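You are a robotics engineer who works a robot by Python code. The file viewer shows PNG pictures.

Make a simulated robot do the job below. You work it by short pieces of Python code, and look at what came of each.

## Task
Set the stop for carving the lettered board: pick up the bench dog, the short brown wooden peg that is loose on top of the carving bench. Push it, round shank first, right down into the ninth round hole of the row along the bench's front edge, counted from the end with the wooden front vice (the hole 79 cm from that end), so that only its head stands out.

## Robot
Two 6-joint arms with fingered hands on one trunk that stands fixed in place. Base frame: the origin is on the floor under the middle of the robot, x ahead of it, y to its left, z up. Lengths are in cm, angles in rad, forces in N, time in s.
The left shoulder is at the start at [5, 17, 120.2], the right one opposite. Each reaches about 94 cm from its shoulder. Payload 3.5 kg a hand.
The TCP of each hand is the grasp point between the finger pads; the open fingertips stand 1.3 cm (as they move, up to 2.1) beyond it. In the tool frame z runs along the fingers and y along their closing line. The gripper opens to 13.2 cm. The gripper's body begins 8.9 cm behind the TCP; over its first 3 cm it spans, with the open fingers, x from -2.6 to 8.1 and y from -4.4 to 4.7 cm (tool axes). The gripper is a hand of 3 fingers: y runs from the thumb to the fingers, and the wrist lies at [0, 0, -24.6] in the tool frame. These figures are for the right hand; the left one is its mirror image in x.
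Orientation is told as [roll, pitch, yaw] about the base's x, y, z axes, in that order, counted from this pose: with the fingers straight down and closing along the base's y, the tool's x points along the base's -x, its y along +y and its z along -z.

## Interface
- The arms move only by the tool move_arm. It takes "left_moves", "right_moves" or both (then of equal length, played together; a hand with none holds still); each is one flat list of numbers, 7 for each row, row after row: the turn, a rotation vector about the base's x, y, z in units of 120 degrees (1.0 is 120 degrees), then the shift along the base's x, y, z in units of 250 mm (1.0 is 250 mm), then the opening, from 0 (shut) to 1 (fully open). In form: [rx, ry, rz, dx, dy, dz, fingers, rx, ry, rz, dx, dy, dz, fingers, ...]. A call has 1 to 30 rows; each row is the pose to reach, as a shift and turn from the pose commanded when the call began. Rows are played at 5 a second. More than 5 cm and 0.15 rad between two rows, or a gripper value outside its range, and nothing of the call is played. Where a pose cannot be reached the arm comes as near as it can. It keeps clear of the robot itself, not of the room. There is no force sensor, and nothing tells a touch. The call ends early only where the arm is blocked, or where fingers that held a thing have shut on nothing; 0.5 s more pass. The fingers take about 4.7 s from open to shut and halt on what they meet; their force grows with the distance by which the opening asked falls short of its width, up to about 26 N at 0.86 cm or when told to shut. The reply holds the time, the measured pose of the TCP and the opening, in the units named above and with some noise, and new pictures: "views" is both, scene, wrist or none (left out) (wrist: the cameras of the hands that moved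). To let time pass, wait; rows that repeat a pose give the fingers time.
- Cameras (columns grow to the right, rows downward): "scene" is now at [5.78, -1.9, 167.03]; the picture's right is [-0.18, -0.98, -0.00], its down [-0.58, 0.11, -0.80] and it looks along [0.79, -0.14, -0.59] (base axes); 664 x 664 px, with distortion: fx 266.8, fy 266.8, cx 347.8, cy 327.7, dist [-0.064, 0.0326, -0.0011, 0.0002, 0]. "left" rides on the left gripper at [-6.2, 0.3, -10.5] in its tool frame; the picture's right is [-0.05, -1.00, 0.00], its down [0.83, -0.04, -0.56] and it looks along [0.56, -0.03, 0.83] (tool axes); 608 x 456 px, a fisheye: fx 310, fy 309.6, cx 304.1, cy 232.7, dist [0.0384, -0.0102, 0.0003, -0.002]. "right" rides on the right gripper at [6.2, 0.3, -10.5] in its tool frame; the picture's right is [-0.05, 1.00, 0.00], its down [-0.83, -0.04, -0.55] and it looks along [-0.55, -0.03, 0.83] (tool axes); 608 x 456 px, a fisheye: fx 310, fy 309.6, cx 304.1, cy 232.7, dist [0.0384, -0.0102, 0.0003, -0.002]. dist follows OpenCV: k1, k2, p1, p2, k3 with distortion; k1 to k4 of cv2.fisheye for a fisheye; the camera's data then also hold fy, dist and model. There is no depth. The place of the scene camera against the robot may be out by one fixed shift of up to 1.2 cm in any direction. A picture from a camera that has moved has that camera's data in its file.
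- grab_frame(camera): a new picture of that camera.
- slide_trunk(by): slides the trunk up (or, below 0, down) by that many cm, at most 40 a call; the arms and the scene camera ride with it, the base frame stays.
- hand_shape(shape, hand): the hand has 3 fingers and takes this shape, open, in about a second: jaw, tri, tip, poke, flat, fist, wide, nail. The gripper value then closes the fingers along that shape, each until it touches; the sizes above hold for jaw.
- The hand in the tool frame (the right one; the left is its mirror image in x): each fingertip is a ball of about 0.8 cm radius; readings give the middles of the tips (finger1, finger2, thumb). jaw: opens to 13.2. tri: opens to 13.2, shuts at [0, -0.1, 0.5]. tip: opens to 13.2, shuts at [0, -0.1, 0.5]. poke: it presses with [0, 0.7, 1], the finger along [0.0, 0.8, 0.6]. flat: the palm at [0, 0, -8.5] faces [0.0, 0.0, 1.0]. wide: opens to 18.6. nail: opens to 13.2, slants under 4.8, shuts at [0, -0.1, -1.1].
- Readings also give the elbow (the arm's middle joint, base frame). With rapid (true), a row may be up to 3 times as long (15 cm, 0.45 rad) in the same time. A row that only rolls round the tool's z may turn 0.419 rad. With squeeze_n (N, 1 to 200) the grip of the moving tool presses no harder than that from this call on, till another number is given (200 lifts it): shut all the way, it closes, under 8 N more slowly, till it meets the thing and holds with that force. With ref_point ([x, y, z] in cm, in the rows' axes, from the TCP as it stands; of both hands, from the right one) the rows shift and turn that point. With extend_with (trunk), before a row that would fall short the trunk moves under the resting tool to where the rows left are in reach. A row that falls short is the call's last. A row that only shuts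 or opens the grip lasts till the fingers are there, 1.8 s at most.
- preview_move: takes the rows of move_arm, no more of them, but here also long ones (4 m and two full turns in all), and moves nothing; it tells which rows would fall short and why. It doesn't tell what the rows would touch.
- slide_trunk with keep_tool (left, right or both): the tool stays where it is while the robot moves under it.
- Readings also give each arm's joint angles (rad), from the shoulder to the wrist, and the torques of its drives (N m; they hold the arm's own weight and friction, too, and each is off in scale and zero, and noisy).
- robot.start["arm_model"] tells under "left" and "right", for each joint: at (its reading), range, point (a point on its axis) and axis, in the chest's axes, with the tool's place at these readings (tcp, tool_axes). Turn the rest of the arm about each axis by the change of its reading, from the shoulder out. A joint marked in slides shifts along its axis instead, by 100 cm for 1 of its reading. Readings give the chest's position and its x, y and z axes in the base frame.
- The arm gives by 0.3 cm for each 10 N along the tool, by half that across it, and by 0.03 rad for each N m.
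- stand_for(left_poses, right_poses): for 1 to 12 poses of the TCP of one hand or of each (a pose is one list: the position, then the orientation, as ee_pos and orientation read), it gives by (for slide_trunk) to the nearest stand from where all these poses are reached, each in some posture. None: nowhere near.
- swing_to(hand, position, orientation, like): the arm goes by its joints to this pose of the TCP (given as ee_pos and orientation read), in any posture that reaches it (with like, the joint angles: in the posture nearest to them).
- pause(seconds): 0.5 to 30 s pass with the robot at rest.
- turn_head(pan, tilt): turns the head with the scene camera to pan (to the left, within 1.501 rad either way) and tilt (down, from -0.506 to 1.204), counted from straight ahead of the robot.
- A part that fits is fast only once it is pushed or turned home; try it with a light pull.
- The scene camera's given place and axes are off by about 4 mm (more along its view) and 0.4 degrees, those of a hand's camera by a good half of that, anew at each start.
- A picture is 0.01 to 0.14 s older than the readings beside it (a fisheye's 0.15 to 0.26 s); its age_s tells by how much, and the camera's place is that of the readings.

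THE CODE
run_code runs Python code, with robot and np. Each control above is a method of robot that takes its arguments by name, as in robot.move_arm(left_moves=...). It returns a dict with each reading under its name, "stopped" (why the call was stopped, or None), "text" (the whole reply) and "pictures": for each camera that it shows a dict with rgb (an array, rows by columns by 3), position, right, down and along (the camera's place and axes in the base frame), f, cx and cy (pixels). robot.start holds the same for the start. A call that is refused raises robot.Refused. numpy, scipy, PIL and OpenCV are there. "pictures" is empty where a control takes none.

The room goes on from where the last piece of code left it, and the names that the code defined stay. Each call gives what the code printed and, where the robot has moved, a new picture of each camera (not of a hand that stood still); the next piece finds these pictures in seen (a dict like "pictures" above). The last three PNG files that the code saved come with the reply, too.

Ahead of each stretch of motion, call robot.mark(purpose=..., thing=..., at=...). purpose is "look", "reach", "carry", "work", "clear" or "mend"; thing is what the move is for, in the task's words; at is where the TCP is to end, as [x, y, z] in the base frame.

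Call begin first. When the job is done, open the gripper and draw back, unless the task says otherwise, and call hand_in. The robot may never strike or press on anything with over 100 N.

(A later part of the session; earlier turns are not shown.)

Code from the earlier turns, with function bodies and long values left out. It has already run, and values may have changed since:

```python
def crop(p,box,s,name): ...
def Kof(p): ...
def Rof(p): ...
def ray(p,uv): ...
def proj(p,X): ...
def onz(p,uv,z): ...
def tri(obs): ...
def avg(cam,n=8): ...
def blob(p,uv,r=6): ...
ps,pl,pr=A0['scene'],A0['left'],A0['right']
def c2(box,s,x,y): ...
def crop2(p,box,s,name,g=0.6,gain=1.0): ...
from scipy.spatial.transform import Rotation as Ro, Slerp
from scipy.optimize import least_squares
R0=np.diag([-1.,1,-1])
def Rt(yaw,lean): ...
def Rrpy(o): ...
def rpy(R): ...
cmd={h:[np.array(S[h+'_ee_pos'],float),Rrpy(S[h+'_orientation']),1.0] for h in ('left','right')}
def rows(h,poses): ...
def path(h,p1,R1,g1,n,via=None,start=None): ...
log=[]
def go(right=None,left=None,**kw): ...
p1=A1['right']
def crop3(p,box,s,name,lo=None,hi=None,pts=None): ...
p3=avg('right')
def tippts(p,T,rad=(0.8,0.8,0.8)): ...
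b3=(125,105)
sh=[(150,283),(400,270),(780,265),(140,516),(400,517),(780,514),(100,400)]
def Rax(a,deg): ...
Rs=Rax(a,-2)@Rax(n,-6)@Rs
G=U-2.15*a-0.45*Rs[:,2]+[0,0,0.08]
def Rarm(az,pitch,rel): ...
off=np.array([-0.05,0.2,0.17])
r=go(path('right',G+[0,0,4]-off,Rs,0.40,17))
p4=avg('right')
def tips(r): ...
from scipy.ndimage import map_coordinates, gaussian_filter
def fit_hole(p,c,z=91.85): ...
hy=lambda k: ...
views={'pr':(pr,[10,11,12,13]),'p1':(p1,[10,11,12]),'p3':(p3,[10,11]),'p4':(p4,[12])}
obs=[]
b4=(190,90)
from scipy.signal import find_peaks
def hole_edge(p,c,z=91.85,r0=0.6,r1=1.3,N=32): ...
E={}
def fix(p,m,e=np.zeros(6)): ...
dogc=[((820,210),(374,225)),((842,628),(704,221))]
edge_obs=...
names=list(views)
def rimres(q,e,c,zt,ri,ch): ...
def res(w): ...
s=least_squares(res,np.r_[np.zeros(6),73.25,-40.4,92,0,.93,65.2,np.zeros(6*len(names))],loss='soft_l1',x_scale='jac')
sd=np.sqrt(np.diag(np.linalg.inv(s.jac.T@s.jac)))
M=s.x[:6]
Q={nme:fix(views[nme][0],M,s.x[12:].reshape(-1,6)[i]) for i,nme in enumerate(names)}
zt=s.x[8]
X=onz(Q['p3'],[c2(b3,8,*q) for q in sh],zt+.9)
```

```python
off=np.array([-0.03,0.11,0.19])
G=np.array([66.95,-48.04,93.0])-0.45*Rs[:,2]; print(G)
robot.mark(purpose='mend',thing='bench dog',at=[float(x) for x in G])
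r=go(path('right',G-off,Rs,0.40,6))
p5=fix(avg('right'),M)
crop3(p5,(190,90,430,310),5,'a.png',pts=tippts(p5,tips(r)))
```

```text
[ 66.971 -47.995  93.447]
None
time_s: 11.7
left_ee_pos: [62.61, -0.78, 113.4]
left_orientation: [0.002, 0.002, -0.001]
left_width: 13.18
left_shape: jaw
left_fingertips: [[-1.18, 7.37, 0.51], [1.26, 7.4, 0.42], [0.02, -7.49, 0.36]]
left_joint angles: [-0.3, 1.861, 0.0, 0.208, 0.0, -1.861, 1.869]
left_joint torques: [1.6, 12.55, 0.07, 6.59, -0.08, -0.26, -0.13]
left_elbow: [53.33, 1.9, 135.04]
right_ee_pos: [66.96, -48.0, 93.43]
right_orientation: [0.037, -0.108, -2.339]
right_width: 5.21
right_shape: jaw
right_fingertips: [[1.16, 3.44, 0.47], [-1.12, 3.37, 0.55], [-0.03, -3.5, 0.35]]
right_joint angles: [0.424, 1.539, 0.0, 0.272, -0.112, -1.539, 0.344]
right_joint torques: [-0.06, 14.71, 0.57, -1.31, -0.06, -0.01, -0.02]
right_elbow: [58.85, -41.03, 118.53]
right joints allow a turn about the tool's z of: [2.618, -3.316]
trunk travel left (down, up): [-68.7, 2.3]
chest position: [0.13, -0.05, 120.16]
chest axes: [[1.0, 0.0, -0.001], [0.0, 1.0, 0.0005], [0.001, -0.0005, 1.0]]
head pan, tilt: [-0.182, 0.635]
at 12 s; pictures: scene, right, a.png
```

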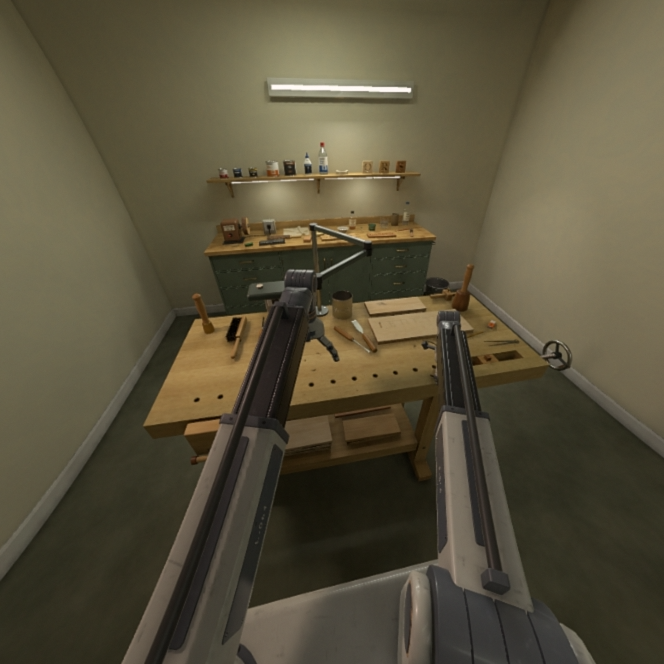

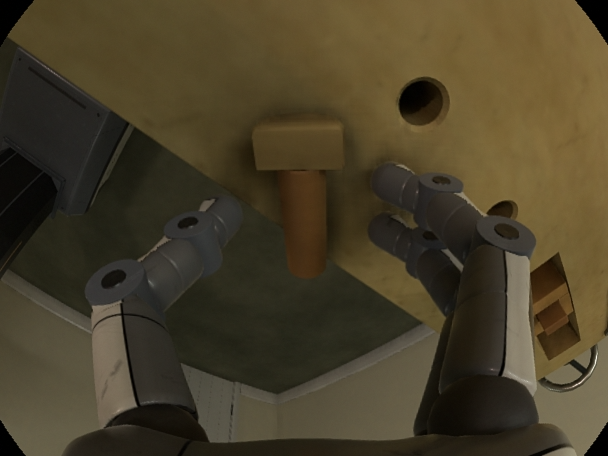

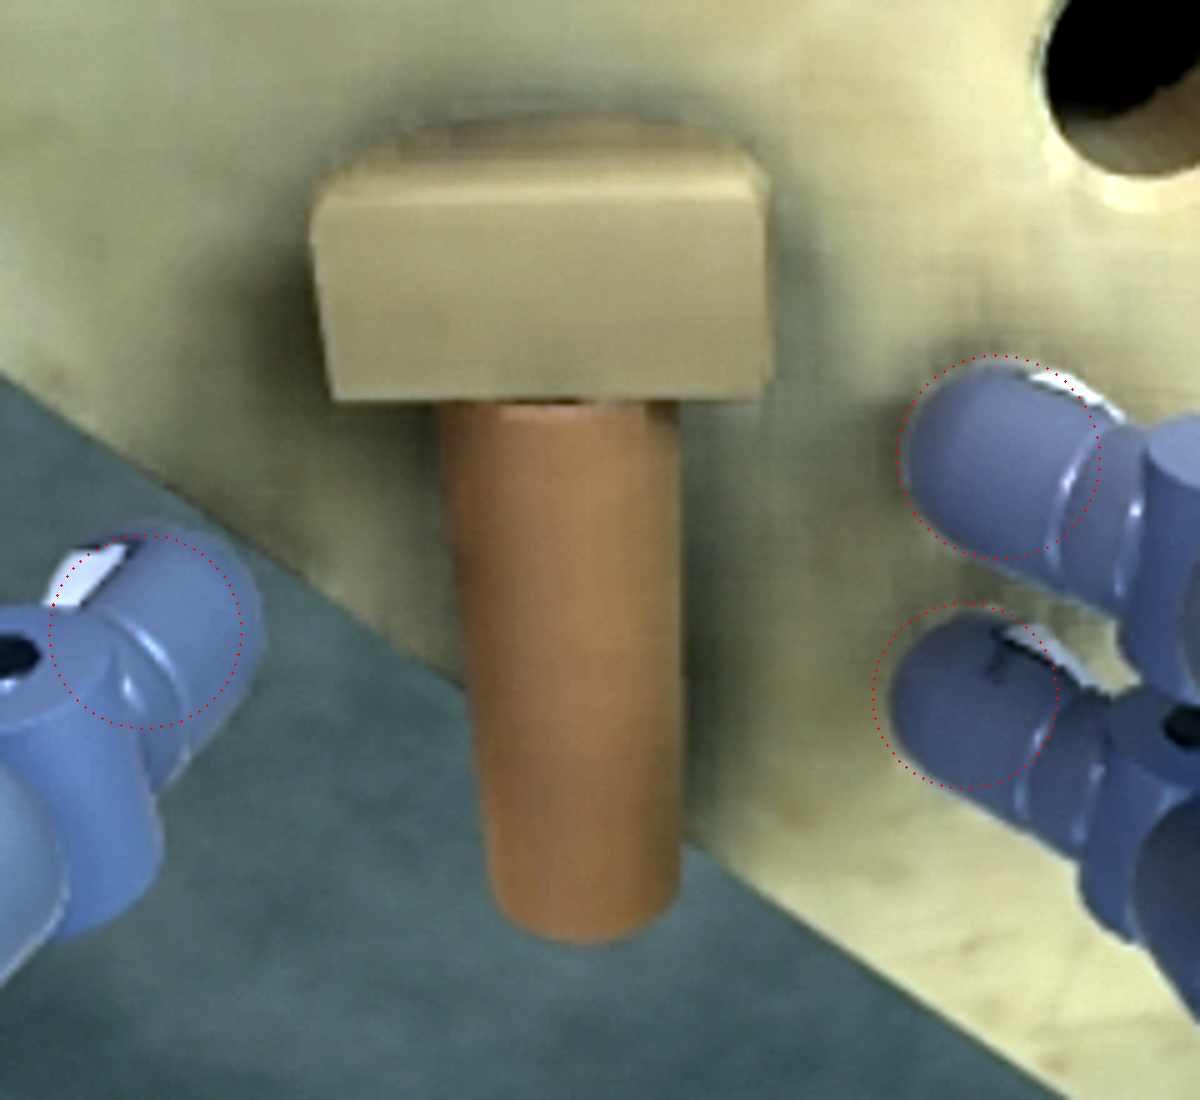

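```python
def totool(r,X): return (np.array(X)-r['right_ee_pos'])@Rrpy(r['right_orientation'])
print(totool(r,[onz(p5,c2(b4,5,333,400),93.47),onz(p5,c2(b4,5,765,400),93.78)]))
X=onz(p5,[c2(b4,5,*q) for q in [(443,440),(680,440),(486,850),(683,850)]],93.0);print(totool(r,X))
robot.mark(purpose='mend',thing='bench dog',at=[float(x) for x in G])
r=go([(cmd['right'][0],Rs,0.0)],squeeze_n=7)
p6=fix(avg('right'),M)
crop3(p6,(190,90,430,310),5,'a.png',pts=tippts(p6,tips(r)))
```

```text
[[ 2.164 -1.533 -0.332]
 [ 2.09   1.479 -0.524]]
[[ 1.569 -0.848  0.231]
 [ 1.448  0.928  0.31 ]
 [-2.705 -0.888  0.693]
 [-2.858  0.927  0.777]]
None
time_s: 15.0
left_ee_pos: [62.58, -0.76, 113.41]
left_orientation: [0.002, 0.002, -0.001]
left_width: 13.18
left_shape: jaw
left_fingertips: [[-1.18, 7.37, 0.51], [1.26, 7.4, 0.42], [0.02, -7.49, 0.36]]
left_joint angles: [-0.3, 1.861, 0.0, 0.208, 0.0, -1.861, 1.869]
left_joint torques: [1.48, 12.8, -0.27, 6.72, 0.0, -0.35, -0.06]
left_elbow: [53.41, 2.07, 135.42]
right_ee_pos: [66.89, -48.06, 93.54]
right_orientation: [0.032, -0.106, -2.337]
right_width: 1.65
right_shape: jaw
right_fingertips: [[1.18, 0.59, 0.55], [-1.14, 0.31, 0.57], [0.0, -2.68, 0.36]]
right_joint angles: [0.426, 1.541, 0.0, 0.272, -0.11, -1.545, 0.342]
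right_joint torques: [-0.17, 14.0, 0.69, 1.66, -0.09, 0.52, 0.06]
right_elbow: [58.98, -41.28, 118.34]
right joints allow a turn about the tool's z of: [2.618, -3.316]
trunk travel left (down, up): [-68.7, 2.3]
chest position: [0.07, -0.06, 120.18]
chest axes: [[1.0, 0.0, -0.0008], [0.0, 1.0, 0.0004], [0.0008, -0.0004, 1.0]]
head pan, tilt: [-0.182, 0.635]
at 15 s; pictures: scene, right, a.png
```

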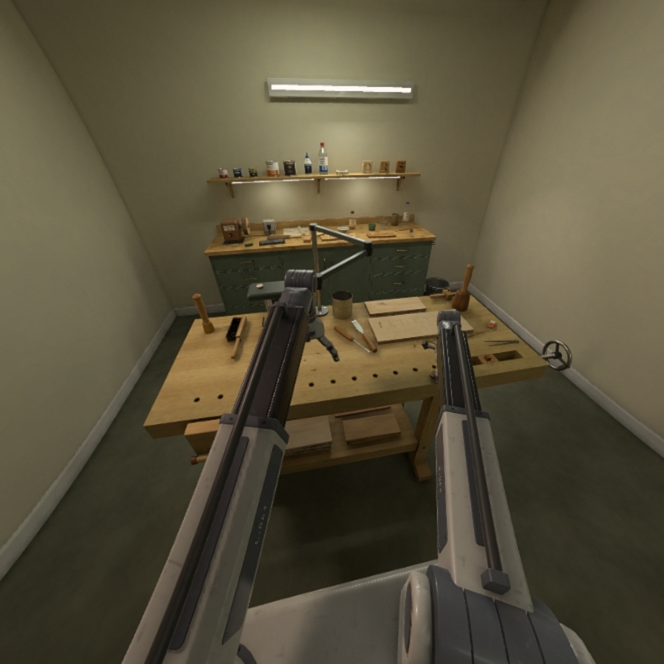

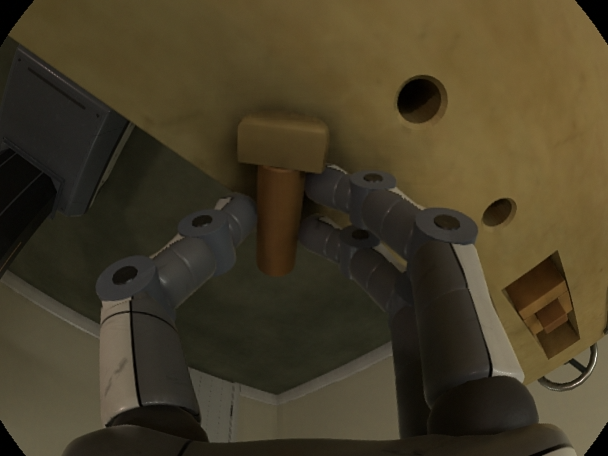

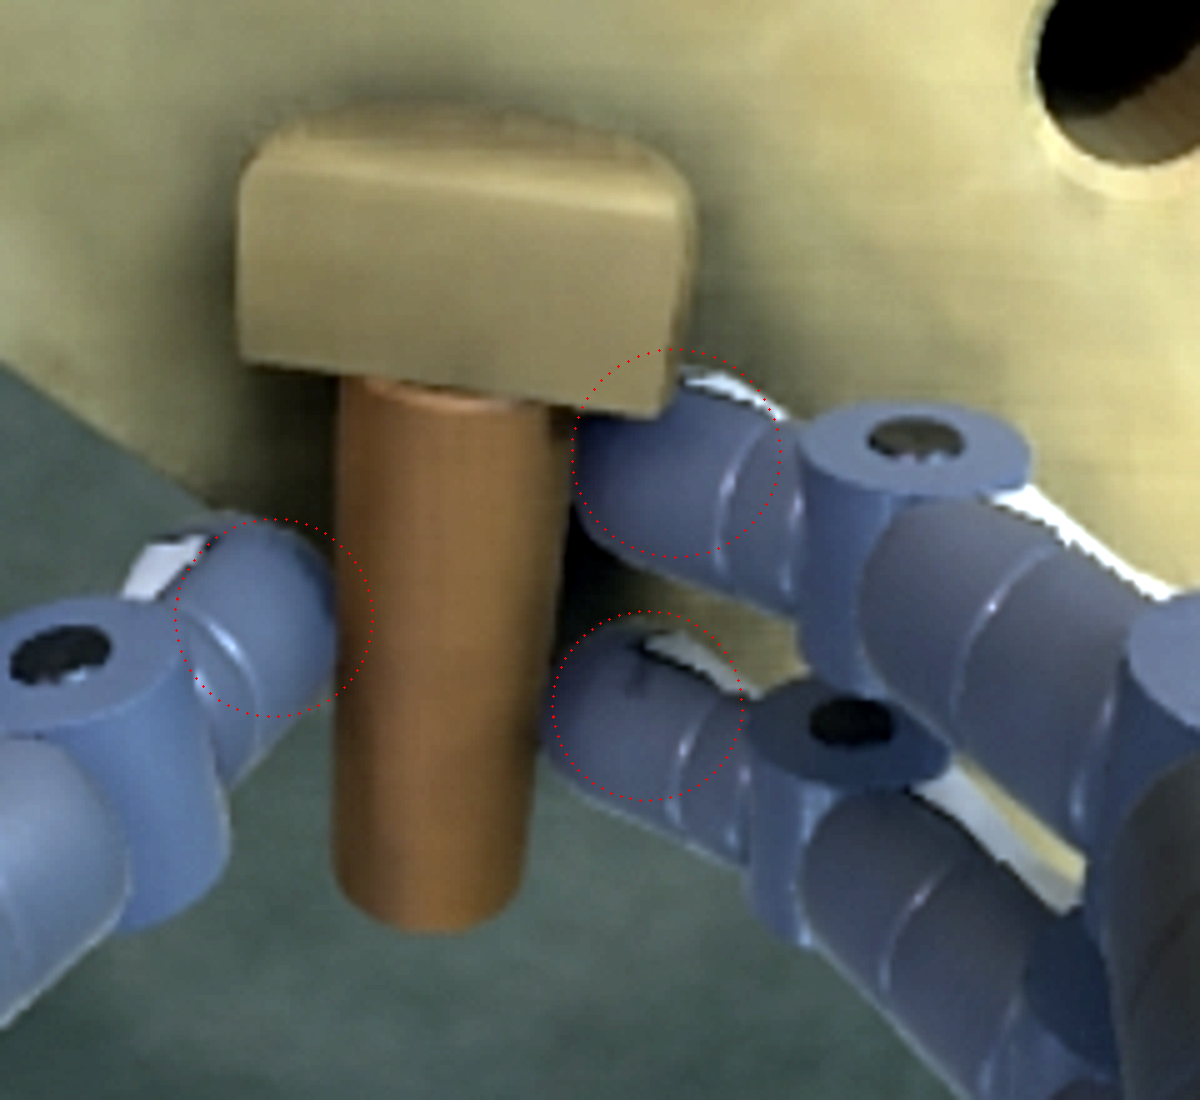

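```python
p=cmd['right'][0]
robot.mark(purpose='carry',thing='bench dog',at=[float(x) for x in p+off+[0,0,4]])
r=go([(p+[0,0,z],Rs,0.0) for z in (0.25,0.7,1.4,2.2,3.0,3.6,4.0)])
p7=fix(avg('right'),M)
crop3(p7,(190,90,430,310),5,'a.png',pts=tippts(p7,tips(r)))
```

```text
None
time_s: 16.6
left_ee_pos: [62.62, -0.79, 113.4]
left_orientation: [0.002, 0.002, -0.001]
left_width: 13.18
left_shape: jaw
left_fingertips: [[-1.18, 7.37, 0.51], [1.26, 7.4, 0.42], [0.02, -7.49, 0.36]]
left_joint angles: [-0.3, 1.861, 0.0, 0.208, 0.0, -1.861, 1.869]
left_joint torques: [1.67, 12.63, -0.36, 6.66, -0.02, -0.3, -0.06]
left_elbow: [53.51, 2.22, 135.51]
right_ee_pos: [66.98, -48.02, 97.63]
right_orientation: [0.034, -0.107, -2.336]
right_width: 1.59
right_shape: jaw
right_fingertips: [[1.19, 0.69, 0.54], [-1.14, 0.31, 0.57], [0.0, -2.68, 0.36]]
right_joint angles: [0.424, 1.599, 0.0, 0.272, -0.112, -1.599, 0.337]
right_joint torques: [0.22, 15.46, 0.96, 1.15, -0.16, -0.15, -0.02]
right_elbow: [58.83, -41.53, 121.67]
right joints allow a turn about the tool's z of: [2.618, -3.316]
trunk travel left (down, up): [-68.7, 2.3]
chest position: [0.12, -0.09, 120.18]
chest axes: [[1.0, 0.0, -0.0011], [0.0, 1.0, 0.0006], [0.0011, -0.0006, 1.0]]
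head pan, tilt: [-0.182, 0.635]
at 17 s; pictures: scene, right, a.png
```

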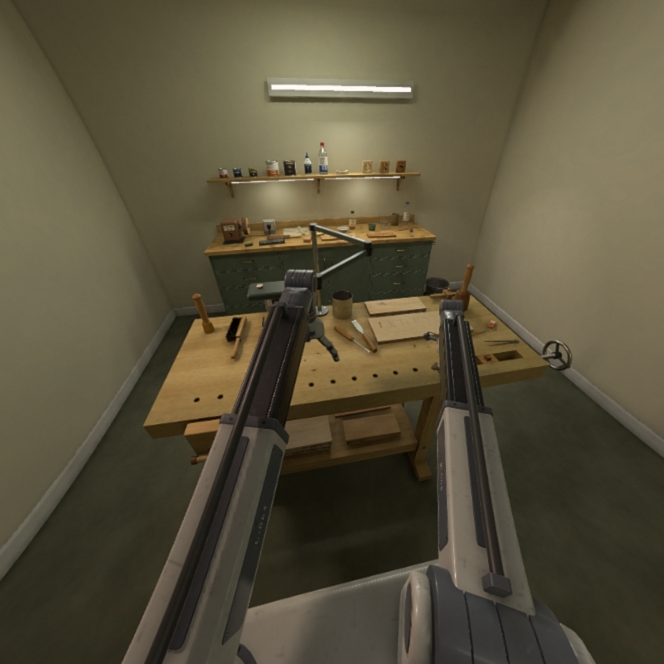

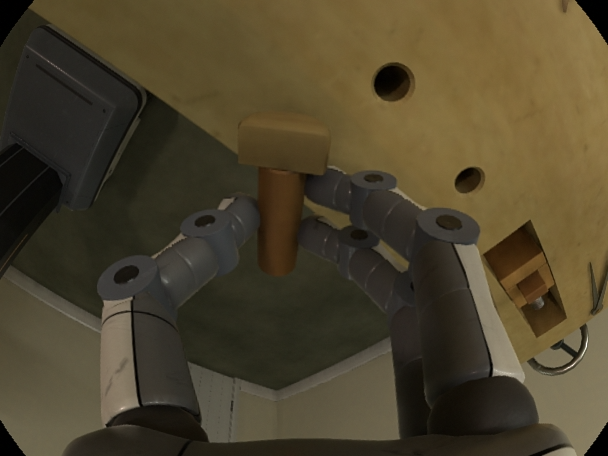

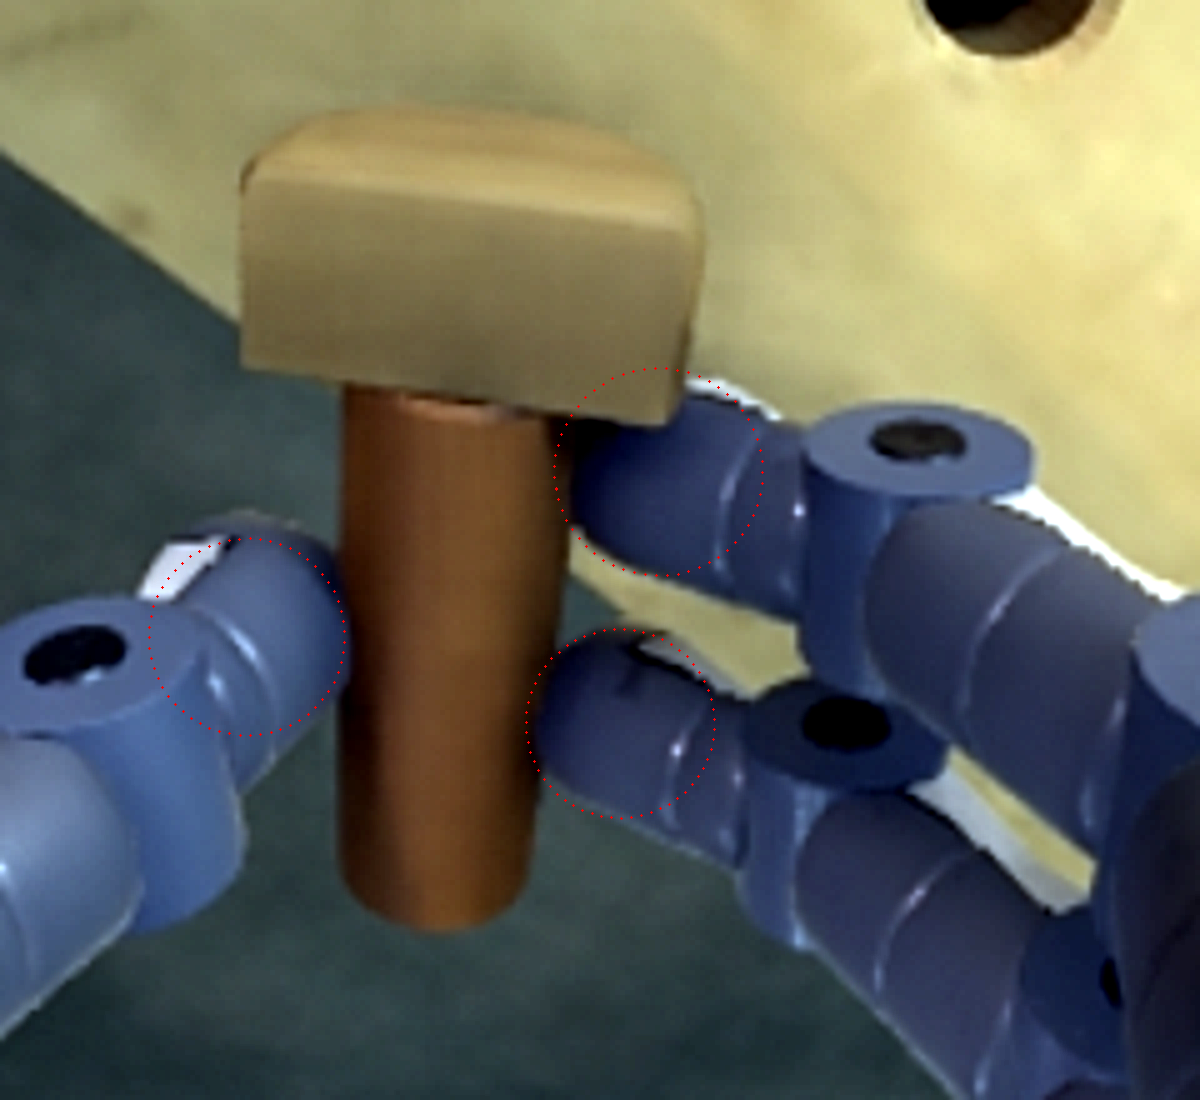

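```python
def sil(p,A,d,R,ts,side):
    X=A+np.outer(ts,d); v=p['position']-A; v=v-d*(v@d); D=np.linalg.norm(v); v/=D; w=np.cross(d,v)
    c=R/D; return X+R*(c*v+side*np.sqrt(1-c*c)*w), side*w
def cyl_edges(p,A,d,ts,R=0.895,span=0.25):
    im=p['rgb'].astype(float); out=[]
    for side in (1,-1):
        X,w=sil(p,A,d,R,ts,side)
        for x in X:
            o=np.linspace(-span,span,51); uv=proj(p,x+np.outer(o,w))
            v=np.stack([map_coordinates(im[...,c],[uv[:,1],uv[:,0]],order=3) for c in range(3)],1)
            g=np.linalg.norm(np.gradient(gaussian_filter(v,(2,0)),axis=0),axis=1); i=np.argmax(g)
            if 3<i<47: out.append(uv[i])
    return np.array(out)
def linedist(p,e,A,d):
    D=ray(p,e); nn=np.cross(D,d); nn/=np.linalg.norm(nn,axis=1)[:,None]; return np.abs(nn@(A-p['position']))
def fit_cyl(p,A,d,ts,R=0.895):
    for it in range(3):
        e=cyl_edges(p,A,d,ts,R,0.25 if it==0 else 0.15); u=np.cross(d,p['along']);u/=np.linalg.norm(u);v=np.cross(d,u)
        def mk(w): dd=d+w[2]*u+w[3]*v; return A+w[0]*u+w[1]*v,dd/np.linalg.norm(dd)
        s=least_squares(lambda w:linedist(p,e,*mk(w))-R,np.zeros(4),loss='cauchy',f_scale=.015); A,d=mk(s.x)
    return A,d,e
r5,r7=log[-3],log[-1]
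R7=Rrpy(r7['right_orientation']); R5=Rrpy(r5['right_orientation'])
A5,d5,e5=fit_cyl(p5,np.array([66.97,-48.04,93.0]),np.array([.698,.716,0]),np.linspace(-3,1.4,30))
print(A5,d5,totool(r5,A5),d5@R5)
A7,d7,e7=fit_cyl(p7,r7['right_ee_pos']+R7@[0,-1.0,0.45],R7@[.992,.07,-.1],np.linspace(-3,1.4,30))
print(A7,d7,totool(r7,A7),d7@R7)
print('cam frame',(A5-p5['position'])@Rof(p5),d5@Rof(p5),(A7-p7['position'])@Rof(p7),d7@Rof(p7))
def ring(A,d,t,R,n=50):
    u=np.cross(d,[0.3,0.5,0.1]);u/=np.linalg.norm(u);v=np.cross(d,u); q=np.linspace(0,6.283,n)
    return A+t*d+R*(np.outer(np.cos(q),u)+np.outer(np.sin(q),v))
crop3(p5,(240,110,370,290),6,'a.png',pts=list(e5)+list(proj(p5,ring(A5,d5,-3.25,.895))))
crop3(p7,(220,110,350,290),6,'b.png',pts=list(e7)+list(proj(p7,ring(A7,d7,-3.25,.895))))
```

```text
[ 66.969 -48.038  93.014] [ 0.696  0.718 -0.005] [0.023 0.018 0.417] [ 0.995  0.005 -0.103]
[ 66.212 -47.351  97.031] [ 0.795  0.607 -0.014] [ 0.014 -1.038  0.566] [ 0.984  0.156 -0.086]
cam frame [-0.028 -0.916 12.458] [-0.045 -0.772 -0.634] [-1.005 -0.836 12.52 ] [ 0.104 -0.778 -0.62 ]
at 17 s; pictures: a.png, b.png
```

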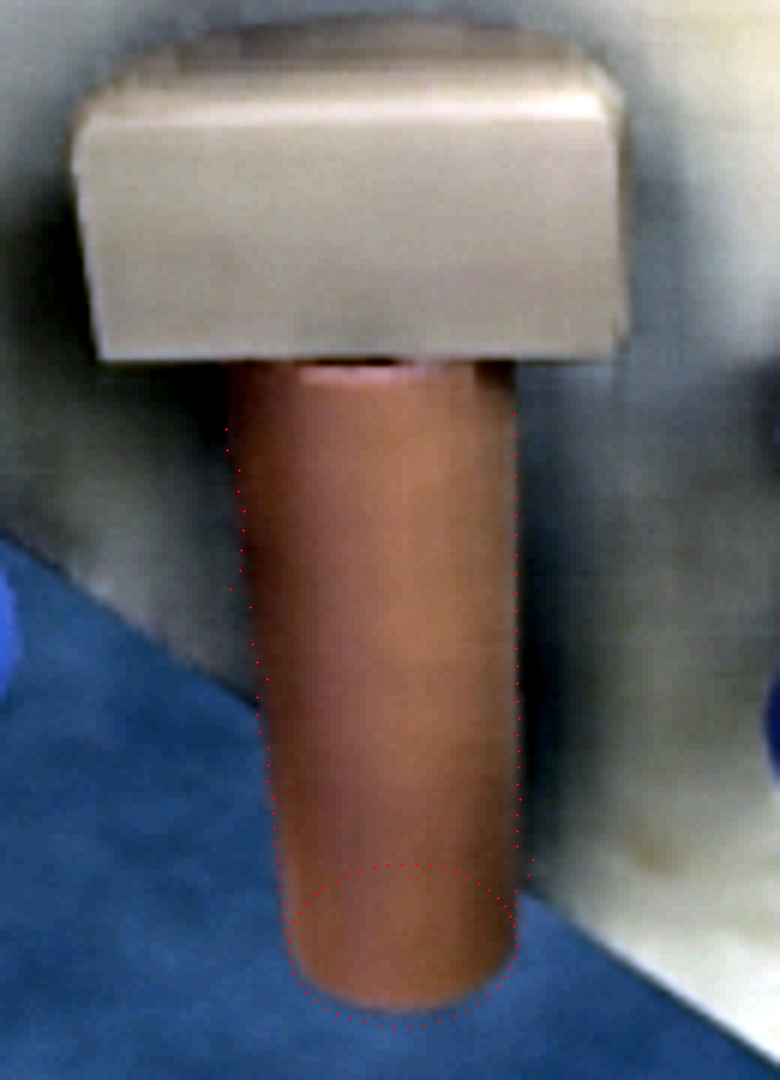

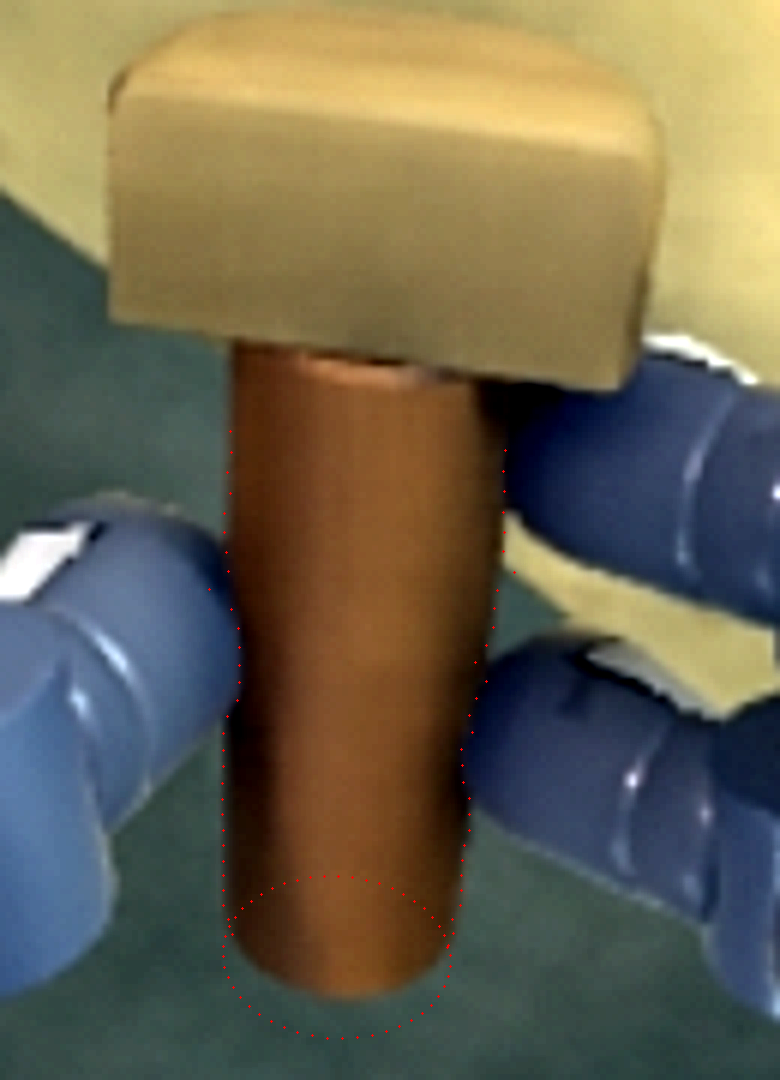

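```python
def arc_edges(p,A,d,t,R=0.895,span=0.45):
    im=p['rgb'].astype(float); v=p['position']-A; v=v-d*(v@d); v/=np.linalg.norm(v); w=np.cross(d,v); out=[]
    for q in np.linspace(-0.9,0.9,13):
        x=A+t*d+R*(np.cos(q)*v+np.sin(q)*w); o=np.linspace(-span,span,61); uv=proj(p,x+np.outer(o,d))
        val=np.stack([map_coordinates(im[...,c],[uv[:,1],uv[:,0]],order=3) for c in range(3)],1)
        g=np.linalg.norm(np.gradient(gaussian_filter(val,(2,0)),axis=0),axis=1); out.append(uv[np.argmax(g)])
    return np.array(out)
def hit_t(p,e,A,d,R=0.895):
    D=ray(p,e); o=p['position']-A; Dp=D-np.outer(D@d,d); op=o-d*(o@d)
    a_=(Dp**2).sum(1); b_=Dp@op; c_=op@op-R*R; s_=(-b_-np.sqrt(np.maximum(b_*b_-a_*c_,0)))/a_
    return (o+D*s_[:,None])@d
ea5=arc_edges(p5,A5,d5,-3.07); te=np.median(hit_t(p5,ea5,A5,d5)); print(te,hit_t(p5,ea5,A5,d5))
T5=A5+te*d5   # end of the cylinder
z5=np.cross(d5,np.cross([0,0,1],d5)); z5/=np.linalg.norm(z5); F5=np.stack([np.cross(z5,d5),z5,d5],1)
c5=[c2((240,110),6,*q) for q in [(102,360),(616,359),(76,150),(617,135)]]
Xc=np.array([onz(p5,u,z) for u,z in zip(c5,(93.5,93.78,93.5,93.78))]); Cm=(Xc-T5)@F5; print(Cm)
c7=[c2((220,110),6,*q) for q in [(109,320),(622,390),(110,115),(648,178)]]
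def fit_dog(p,T,F,cu,ranges=((0.1,1.0),(3.9,4.6))):
    for it in range(3):
        ts=np.concatenate([np.linspace(a_,b_,8) for a_,b_ in ranges])
        e=cyl_edges(p,T,F[:,2],ts,span=0.2 if it==0 else 0.12); ea=arc_edges(p,T,F[:,2],0)
        def mk(w): return T+w[:3],Ro.from_rotvec(w[3:]).as_matrix()@F
        def f(w):
            T_,F_=mk(w); o=[(linedist(p,e,T_,F_[:,2])-.895)/0.015,hit_t(p,ea,T_,F_[:,2])/0.04]
            if cu is not None: o.append(((proj(p,T_+Cm@F_.T)-cu)/np.array([[.3,.3],[.3,.3],[.4,.8],[.4,.8]])).ravel())
            return np.concatenate(o)
        s=least_squares(f,np.zeros(6),loss='soft_l1'); T,F=mk(s.x)
    print('sd',np.sqrt(np.diag(np.linalg.pinv(s.jac.T@s.jac))),'res',s.fun[-8:])
    return T,F,np.r_[e,ea]
F0=Ro.align_vectors([d7],[d5])[0].as_matrix()@F5
T7,F7,e=fit_dog(p7,A7-2.9*d7,F0,np.array(c7))
Tt=totool(r7,T7); dt=F7[:,2]@R7; print(Tt,dt)
crop3(p7,(220,110,350,290),6,'b.png',pts=list(e)+list(proj(p7,ring(T7,F7[:,2],0,.895)))+list(proj(p7,T7+Cm@F7.T)))
```

```text
-3.0699999999999963 [-3.085 -3.07  -3.07  -3.07  -3.055 -3.055 -3.085 -3.07  -3.1   -3.07  -3.055 -3.055 -3.085]
[[ 1.562  0.496  5.283]
 [-1.41   0.776  5.237]
 [ 1.544  0.503  6.608]
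 [-1.391  0.783  6.616]]
sd [0.022 0.017 0.024 0.009 0.007 0.002] res [ 0.667  0.156 -1.812  0.086  0.702 -1.054  0.779 -1.45 ]
[-2.839 -1.493  0.961] [ 0.98   0.156 -0.122]
at 17 s; pictures: b.png
```

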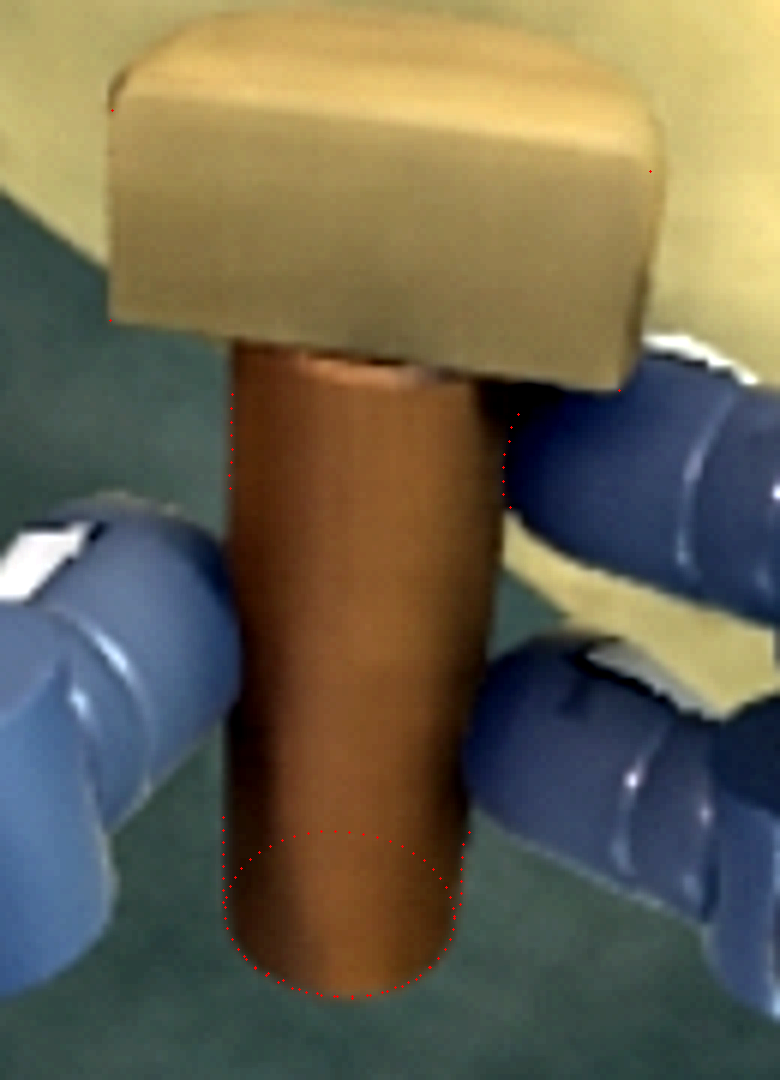

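```python
H9=np.array([73.1,-24.45,92.1])
def upright(dt,az):
    zt_=np.array([0,0,1.]); f=zt_-dt*(zt_@dt); f/=np.linalg.norm(f)
    Bt=np.stack([f,np.cross(dt,f),dt],1); return Rax([0,0,1],az)@Bt.T
azf=lambda p:np.degrees(np.arctan2(p[1]+17,p[0]-5))
az=-7
for i in range(3):
    Rf=upright(dt,az); Pf=H9+[0,0,2.2]-Rf@Tt-off; az=azf(Pf+off)
def dec(R,az):
    # pitch, rel and side lean in the arm's plane
    B=Rax([0,0,1],-az)@R@R0.T; return Ro.from_matrix(B).as_euler('YXZ')
p0,Rc,_=cmd['right']; ea,eb=dec(Rc,azf(p0+off)),dec(Rf,az)
if eb[2]-ea[2]>np.pi: eb[2]-=2*np.pi
print(np.degrees(ea),np.degrees(eb),Pf,az)
pp=[];N=22; via=np.array([72.5,-41,100.5])
for i in range(1,N+1):
    t=i/N; s_=0.2*t+0.8*(3*t*t-2*t**3); p=(1-s_)**2*p0+2*s_*(1-s_)*via+s_*s_*Pf
    e_=ea+(eb-ea)*s_; e_[1]=ea[1]*max(0,1-2*s_)+eb[1]*s_
    pp.append((p,Rax([0,0,1],azf(p+off))@Ro.from_euler('YXZ',e_).as_matrix()@R0,0.0))
print(max(Ro.from_matrix(pp[i+1][1]@pp[i][1].T).magnitude() for i in range(N-1)),np.abs(pp[-1][1]-Rf).max())
t=robot.preview_move(right_moves=rows('right',pp))['text']; print(t)
if t.startswith('every row'):
    robot.mark(purpose='carry',thing='bench dog',at=[float(x) for x in Pf+off])
    r=go(pp); r8=r
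    p8=fix(avg('right'),M); l8=avg('left'); s8=avg('scene')
    crop3(p8,(190,90,430,350),4,'a.png')
    crop2(l8,(500,10,608,120),8,'b.png',0.7,1.3)
    crop2(s8,(340,340,420,420),10,'c.png',0.7,1.3)
```

```text
[  -0.126   -6.322 -107.326] [ -82.995    0.    -170.982] [ 72.424 -25.509  97.242] -7.104126506480521
0.1104885740759677 3.3306690738754696e-16
every row is in reach
right fingertips at the last pose, as now bent (base frame): [[73.0, -26.0, 98.6], [72.7, -25.9, 96.2], [73.1, -22.8, 96.9]]
None
time_s: 22.1
left_ee_pos: [62.6, -0.76, 113.4]
left_orientation: [0.002, 0.002, -0.001]
left_width: 13.18
left_shape: jaw
left_fingertips: [[-1.18, 7.37, 0.51], [1.26, 7.4, 0.42], [0.02, -7.49, 0.36]]
left_joint angles: [-0.3, 1.861, 0.0, 0.208, 0.0, -1.861, 1.869]
left_joint torques: [1.71, 12.77, -0.07, 6.7, -0.11, -0.31, -0.06]
left_elbow: [53.51, 2.22, 135.51]
right_ee_pos: [72.57, -25.5, 97.53]
right_orientation: [0.898, 1.367, -2.359]
right_width: 1.45
right_shape: jaw
right_fingertips: [[1.19, 0.69, 0.54], [-1.14, 0.31, 0.57], [0.0, -2.68, 0.36]]
right_joint angles: [0.126, 1.148, 0.0, 0.056, -0.002, 0.297, 1.412]
right_joint torques: [0.55, 10.27, 1.31, -10.01, -0.08, 0.92, 0.1]
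right_elbow: [39.22, -20.94, 104.82]
right joints allow a turn about the tool's z of: [1.571, -4.363]
trunk travel left (down, up): [-68.7, 2.3]
chest position: [0.1, -0.06, 120.18]
chest axes: [[1.0, 0.0, -0.001], [0.0, 1.0, 0.0003], [0.001, -0.0003, 1.0]]
head pan, tilt: [-0.182, 0.635]
at 22 s; pictures: scene, right, a.png, b.png, c.png
```

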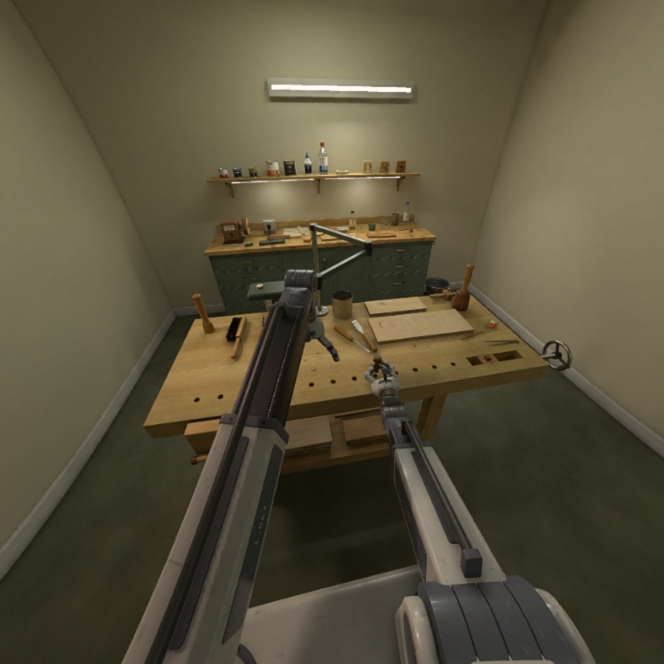

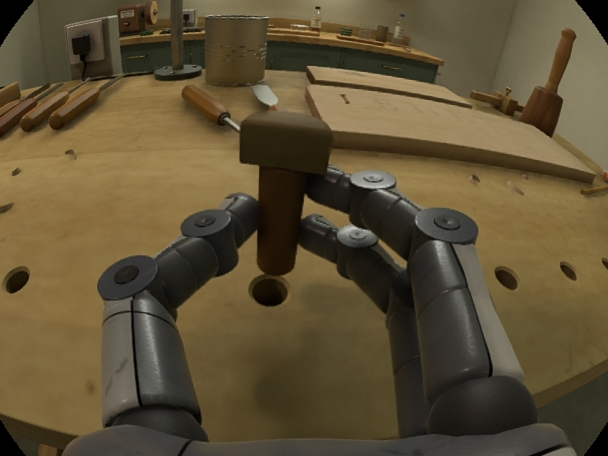

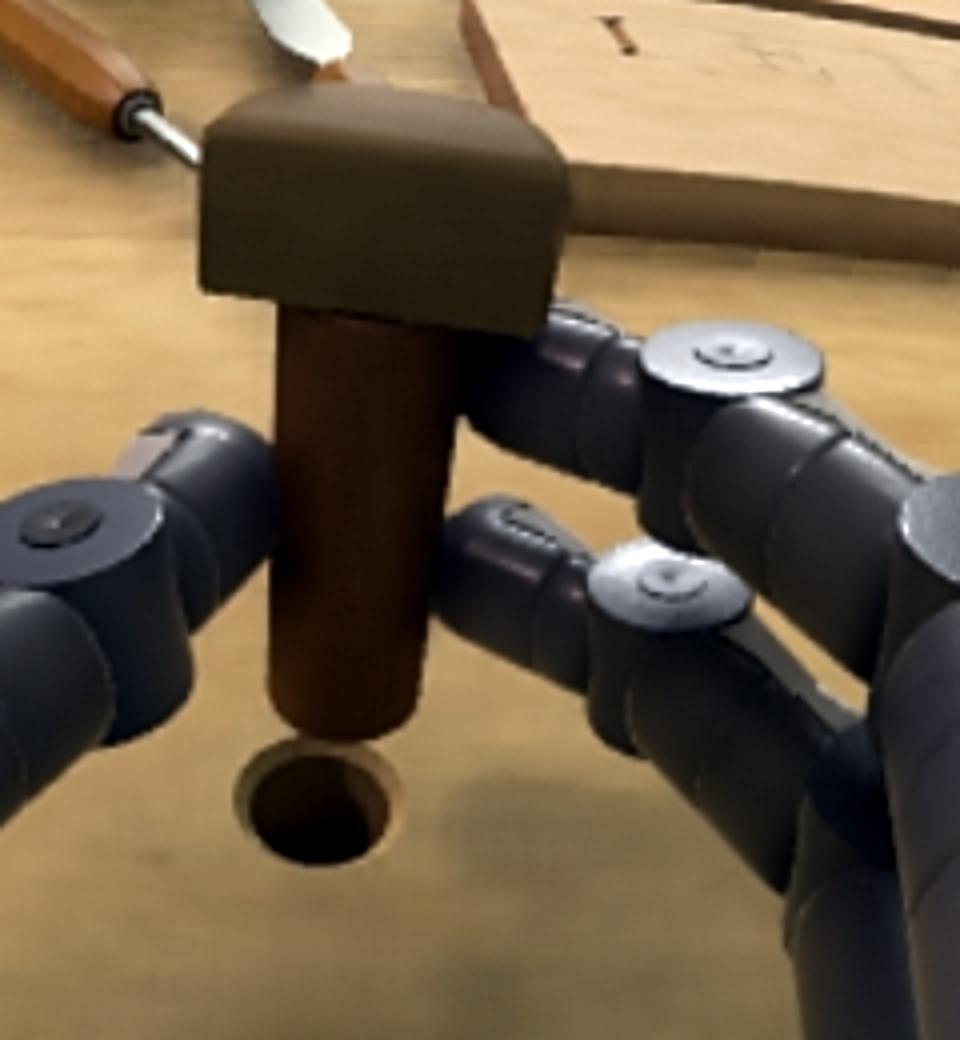

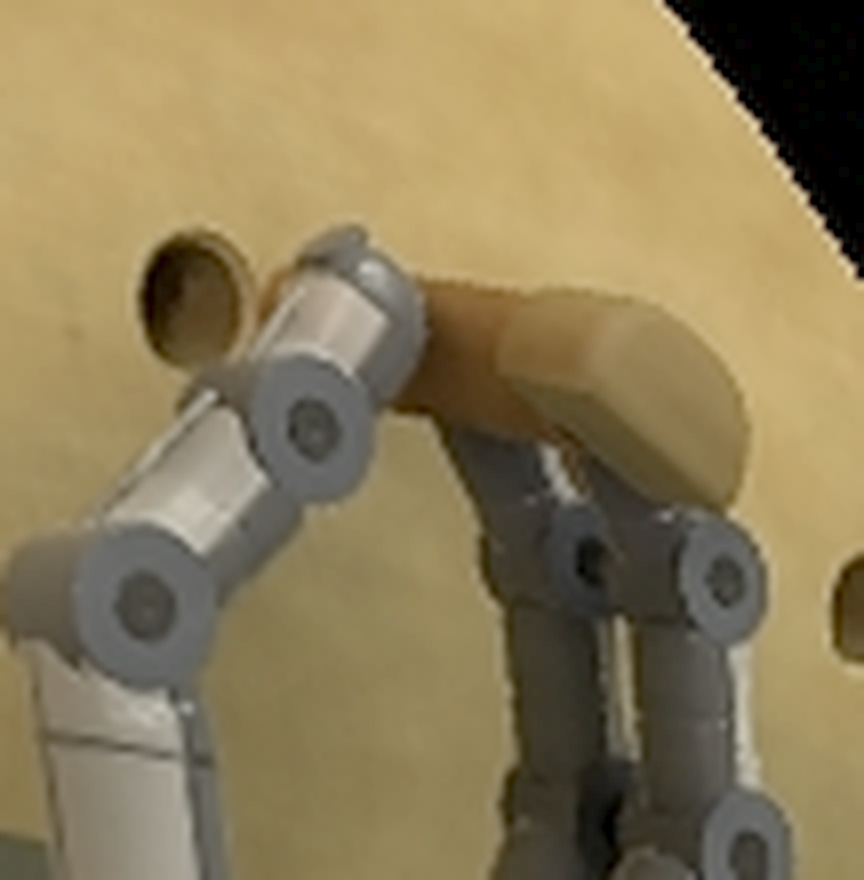

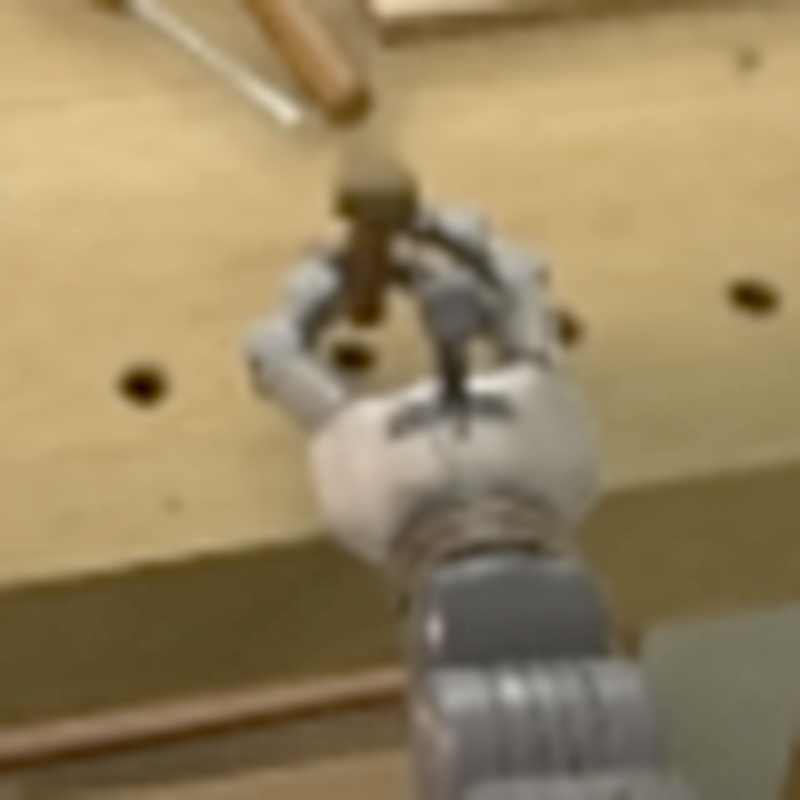

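```python
R8=Rrpy(r8['right_orientation'])
# dog pose, carried over in the camera frame
Rc7,Rc8=Rof(p7),Rof(p8)
T8=p8['position']+Rc8@Rc7.T@(T7-p7['position']); F8=Rc8@Rc7.T@F7
crop3(p8,(220,105,350,315),6,'a.png',lo=0,hi=150,pts=list(proj(p8,ring(T8,F8[:,2],0,.895)))+list(proj(p8,T8+Cm@F8.T)))
print('carried',T8,F8[:,2])
def fit_row(p,ks,x0=73.1,y0=-24.45,zt=92.1,pri=0.2):
    w=np.array([x0,y0,zt,0,.92])
    for it in range(2):
        cs=lambda w,k:np.array([w[0]+8*(k-9)*w[3],w[1]-8*(k-9)])
        E_={k:hole_edge(p,cs(w,k),w[2]-.15,0.65,1.35) for k in ks}
        def f(w): return np.concatenate([rimres(p,e,cs(w,k),w[2],w[4],0.2)/(np.linalg.norm(p['position']-[*cs(w,k),w[2]])/310*.7) for k,e in E_.items()]+[[(w[2]-zt)/pri]])
        w=least_squares(f,w,loss='soft_l1').x
    return w,E_
w8,E8=fit_row(p8,[7,9,11,12]); print('right row',w8)
wl,El=fit_row(l8,[3,4,7,8,9,10],73.2,-24.1); print('left row',wl)
H=w8[:3]; Z=np.array([0,0,1.])
crop3(p8,(235,255,305,315),14,'b.png',lo=0,hi=170,pts=list(proj(p8,ring(H,Z,0,w8[4]+.2)))+list(proj(p8,ring(H,Z,-.2,w8[4]))))
Tl=T8-H+wl[:3]
crop3(l8,(510,28,600,80),12,'c.png',lo=0,hi=170,pts=list(proj(l8,ring(wl[:3],Z,-.2,.92)))+list(proj(l8,ring(Tl,F8[:,2],0,.895)))+list(proj(l8,Tl+Cm@F8.T))+[q for sd_ in (1,-1) for q in proj(l8,sil(l8,Tl,F8[:,2],.895,np.linspace(0,5.2,30),sd_)[0])])
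```

```text
carried [ 73.056 -24.405  94.169] [0.006 0.005 1.   ]
right row [ 73.147 -24.207  91.944   0.007   0.899]
left row [ 73.084 -24.12   92.568  -0.005   0.908]
at 22 s; pictures: a.png, b.png, c.png
```

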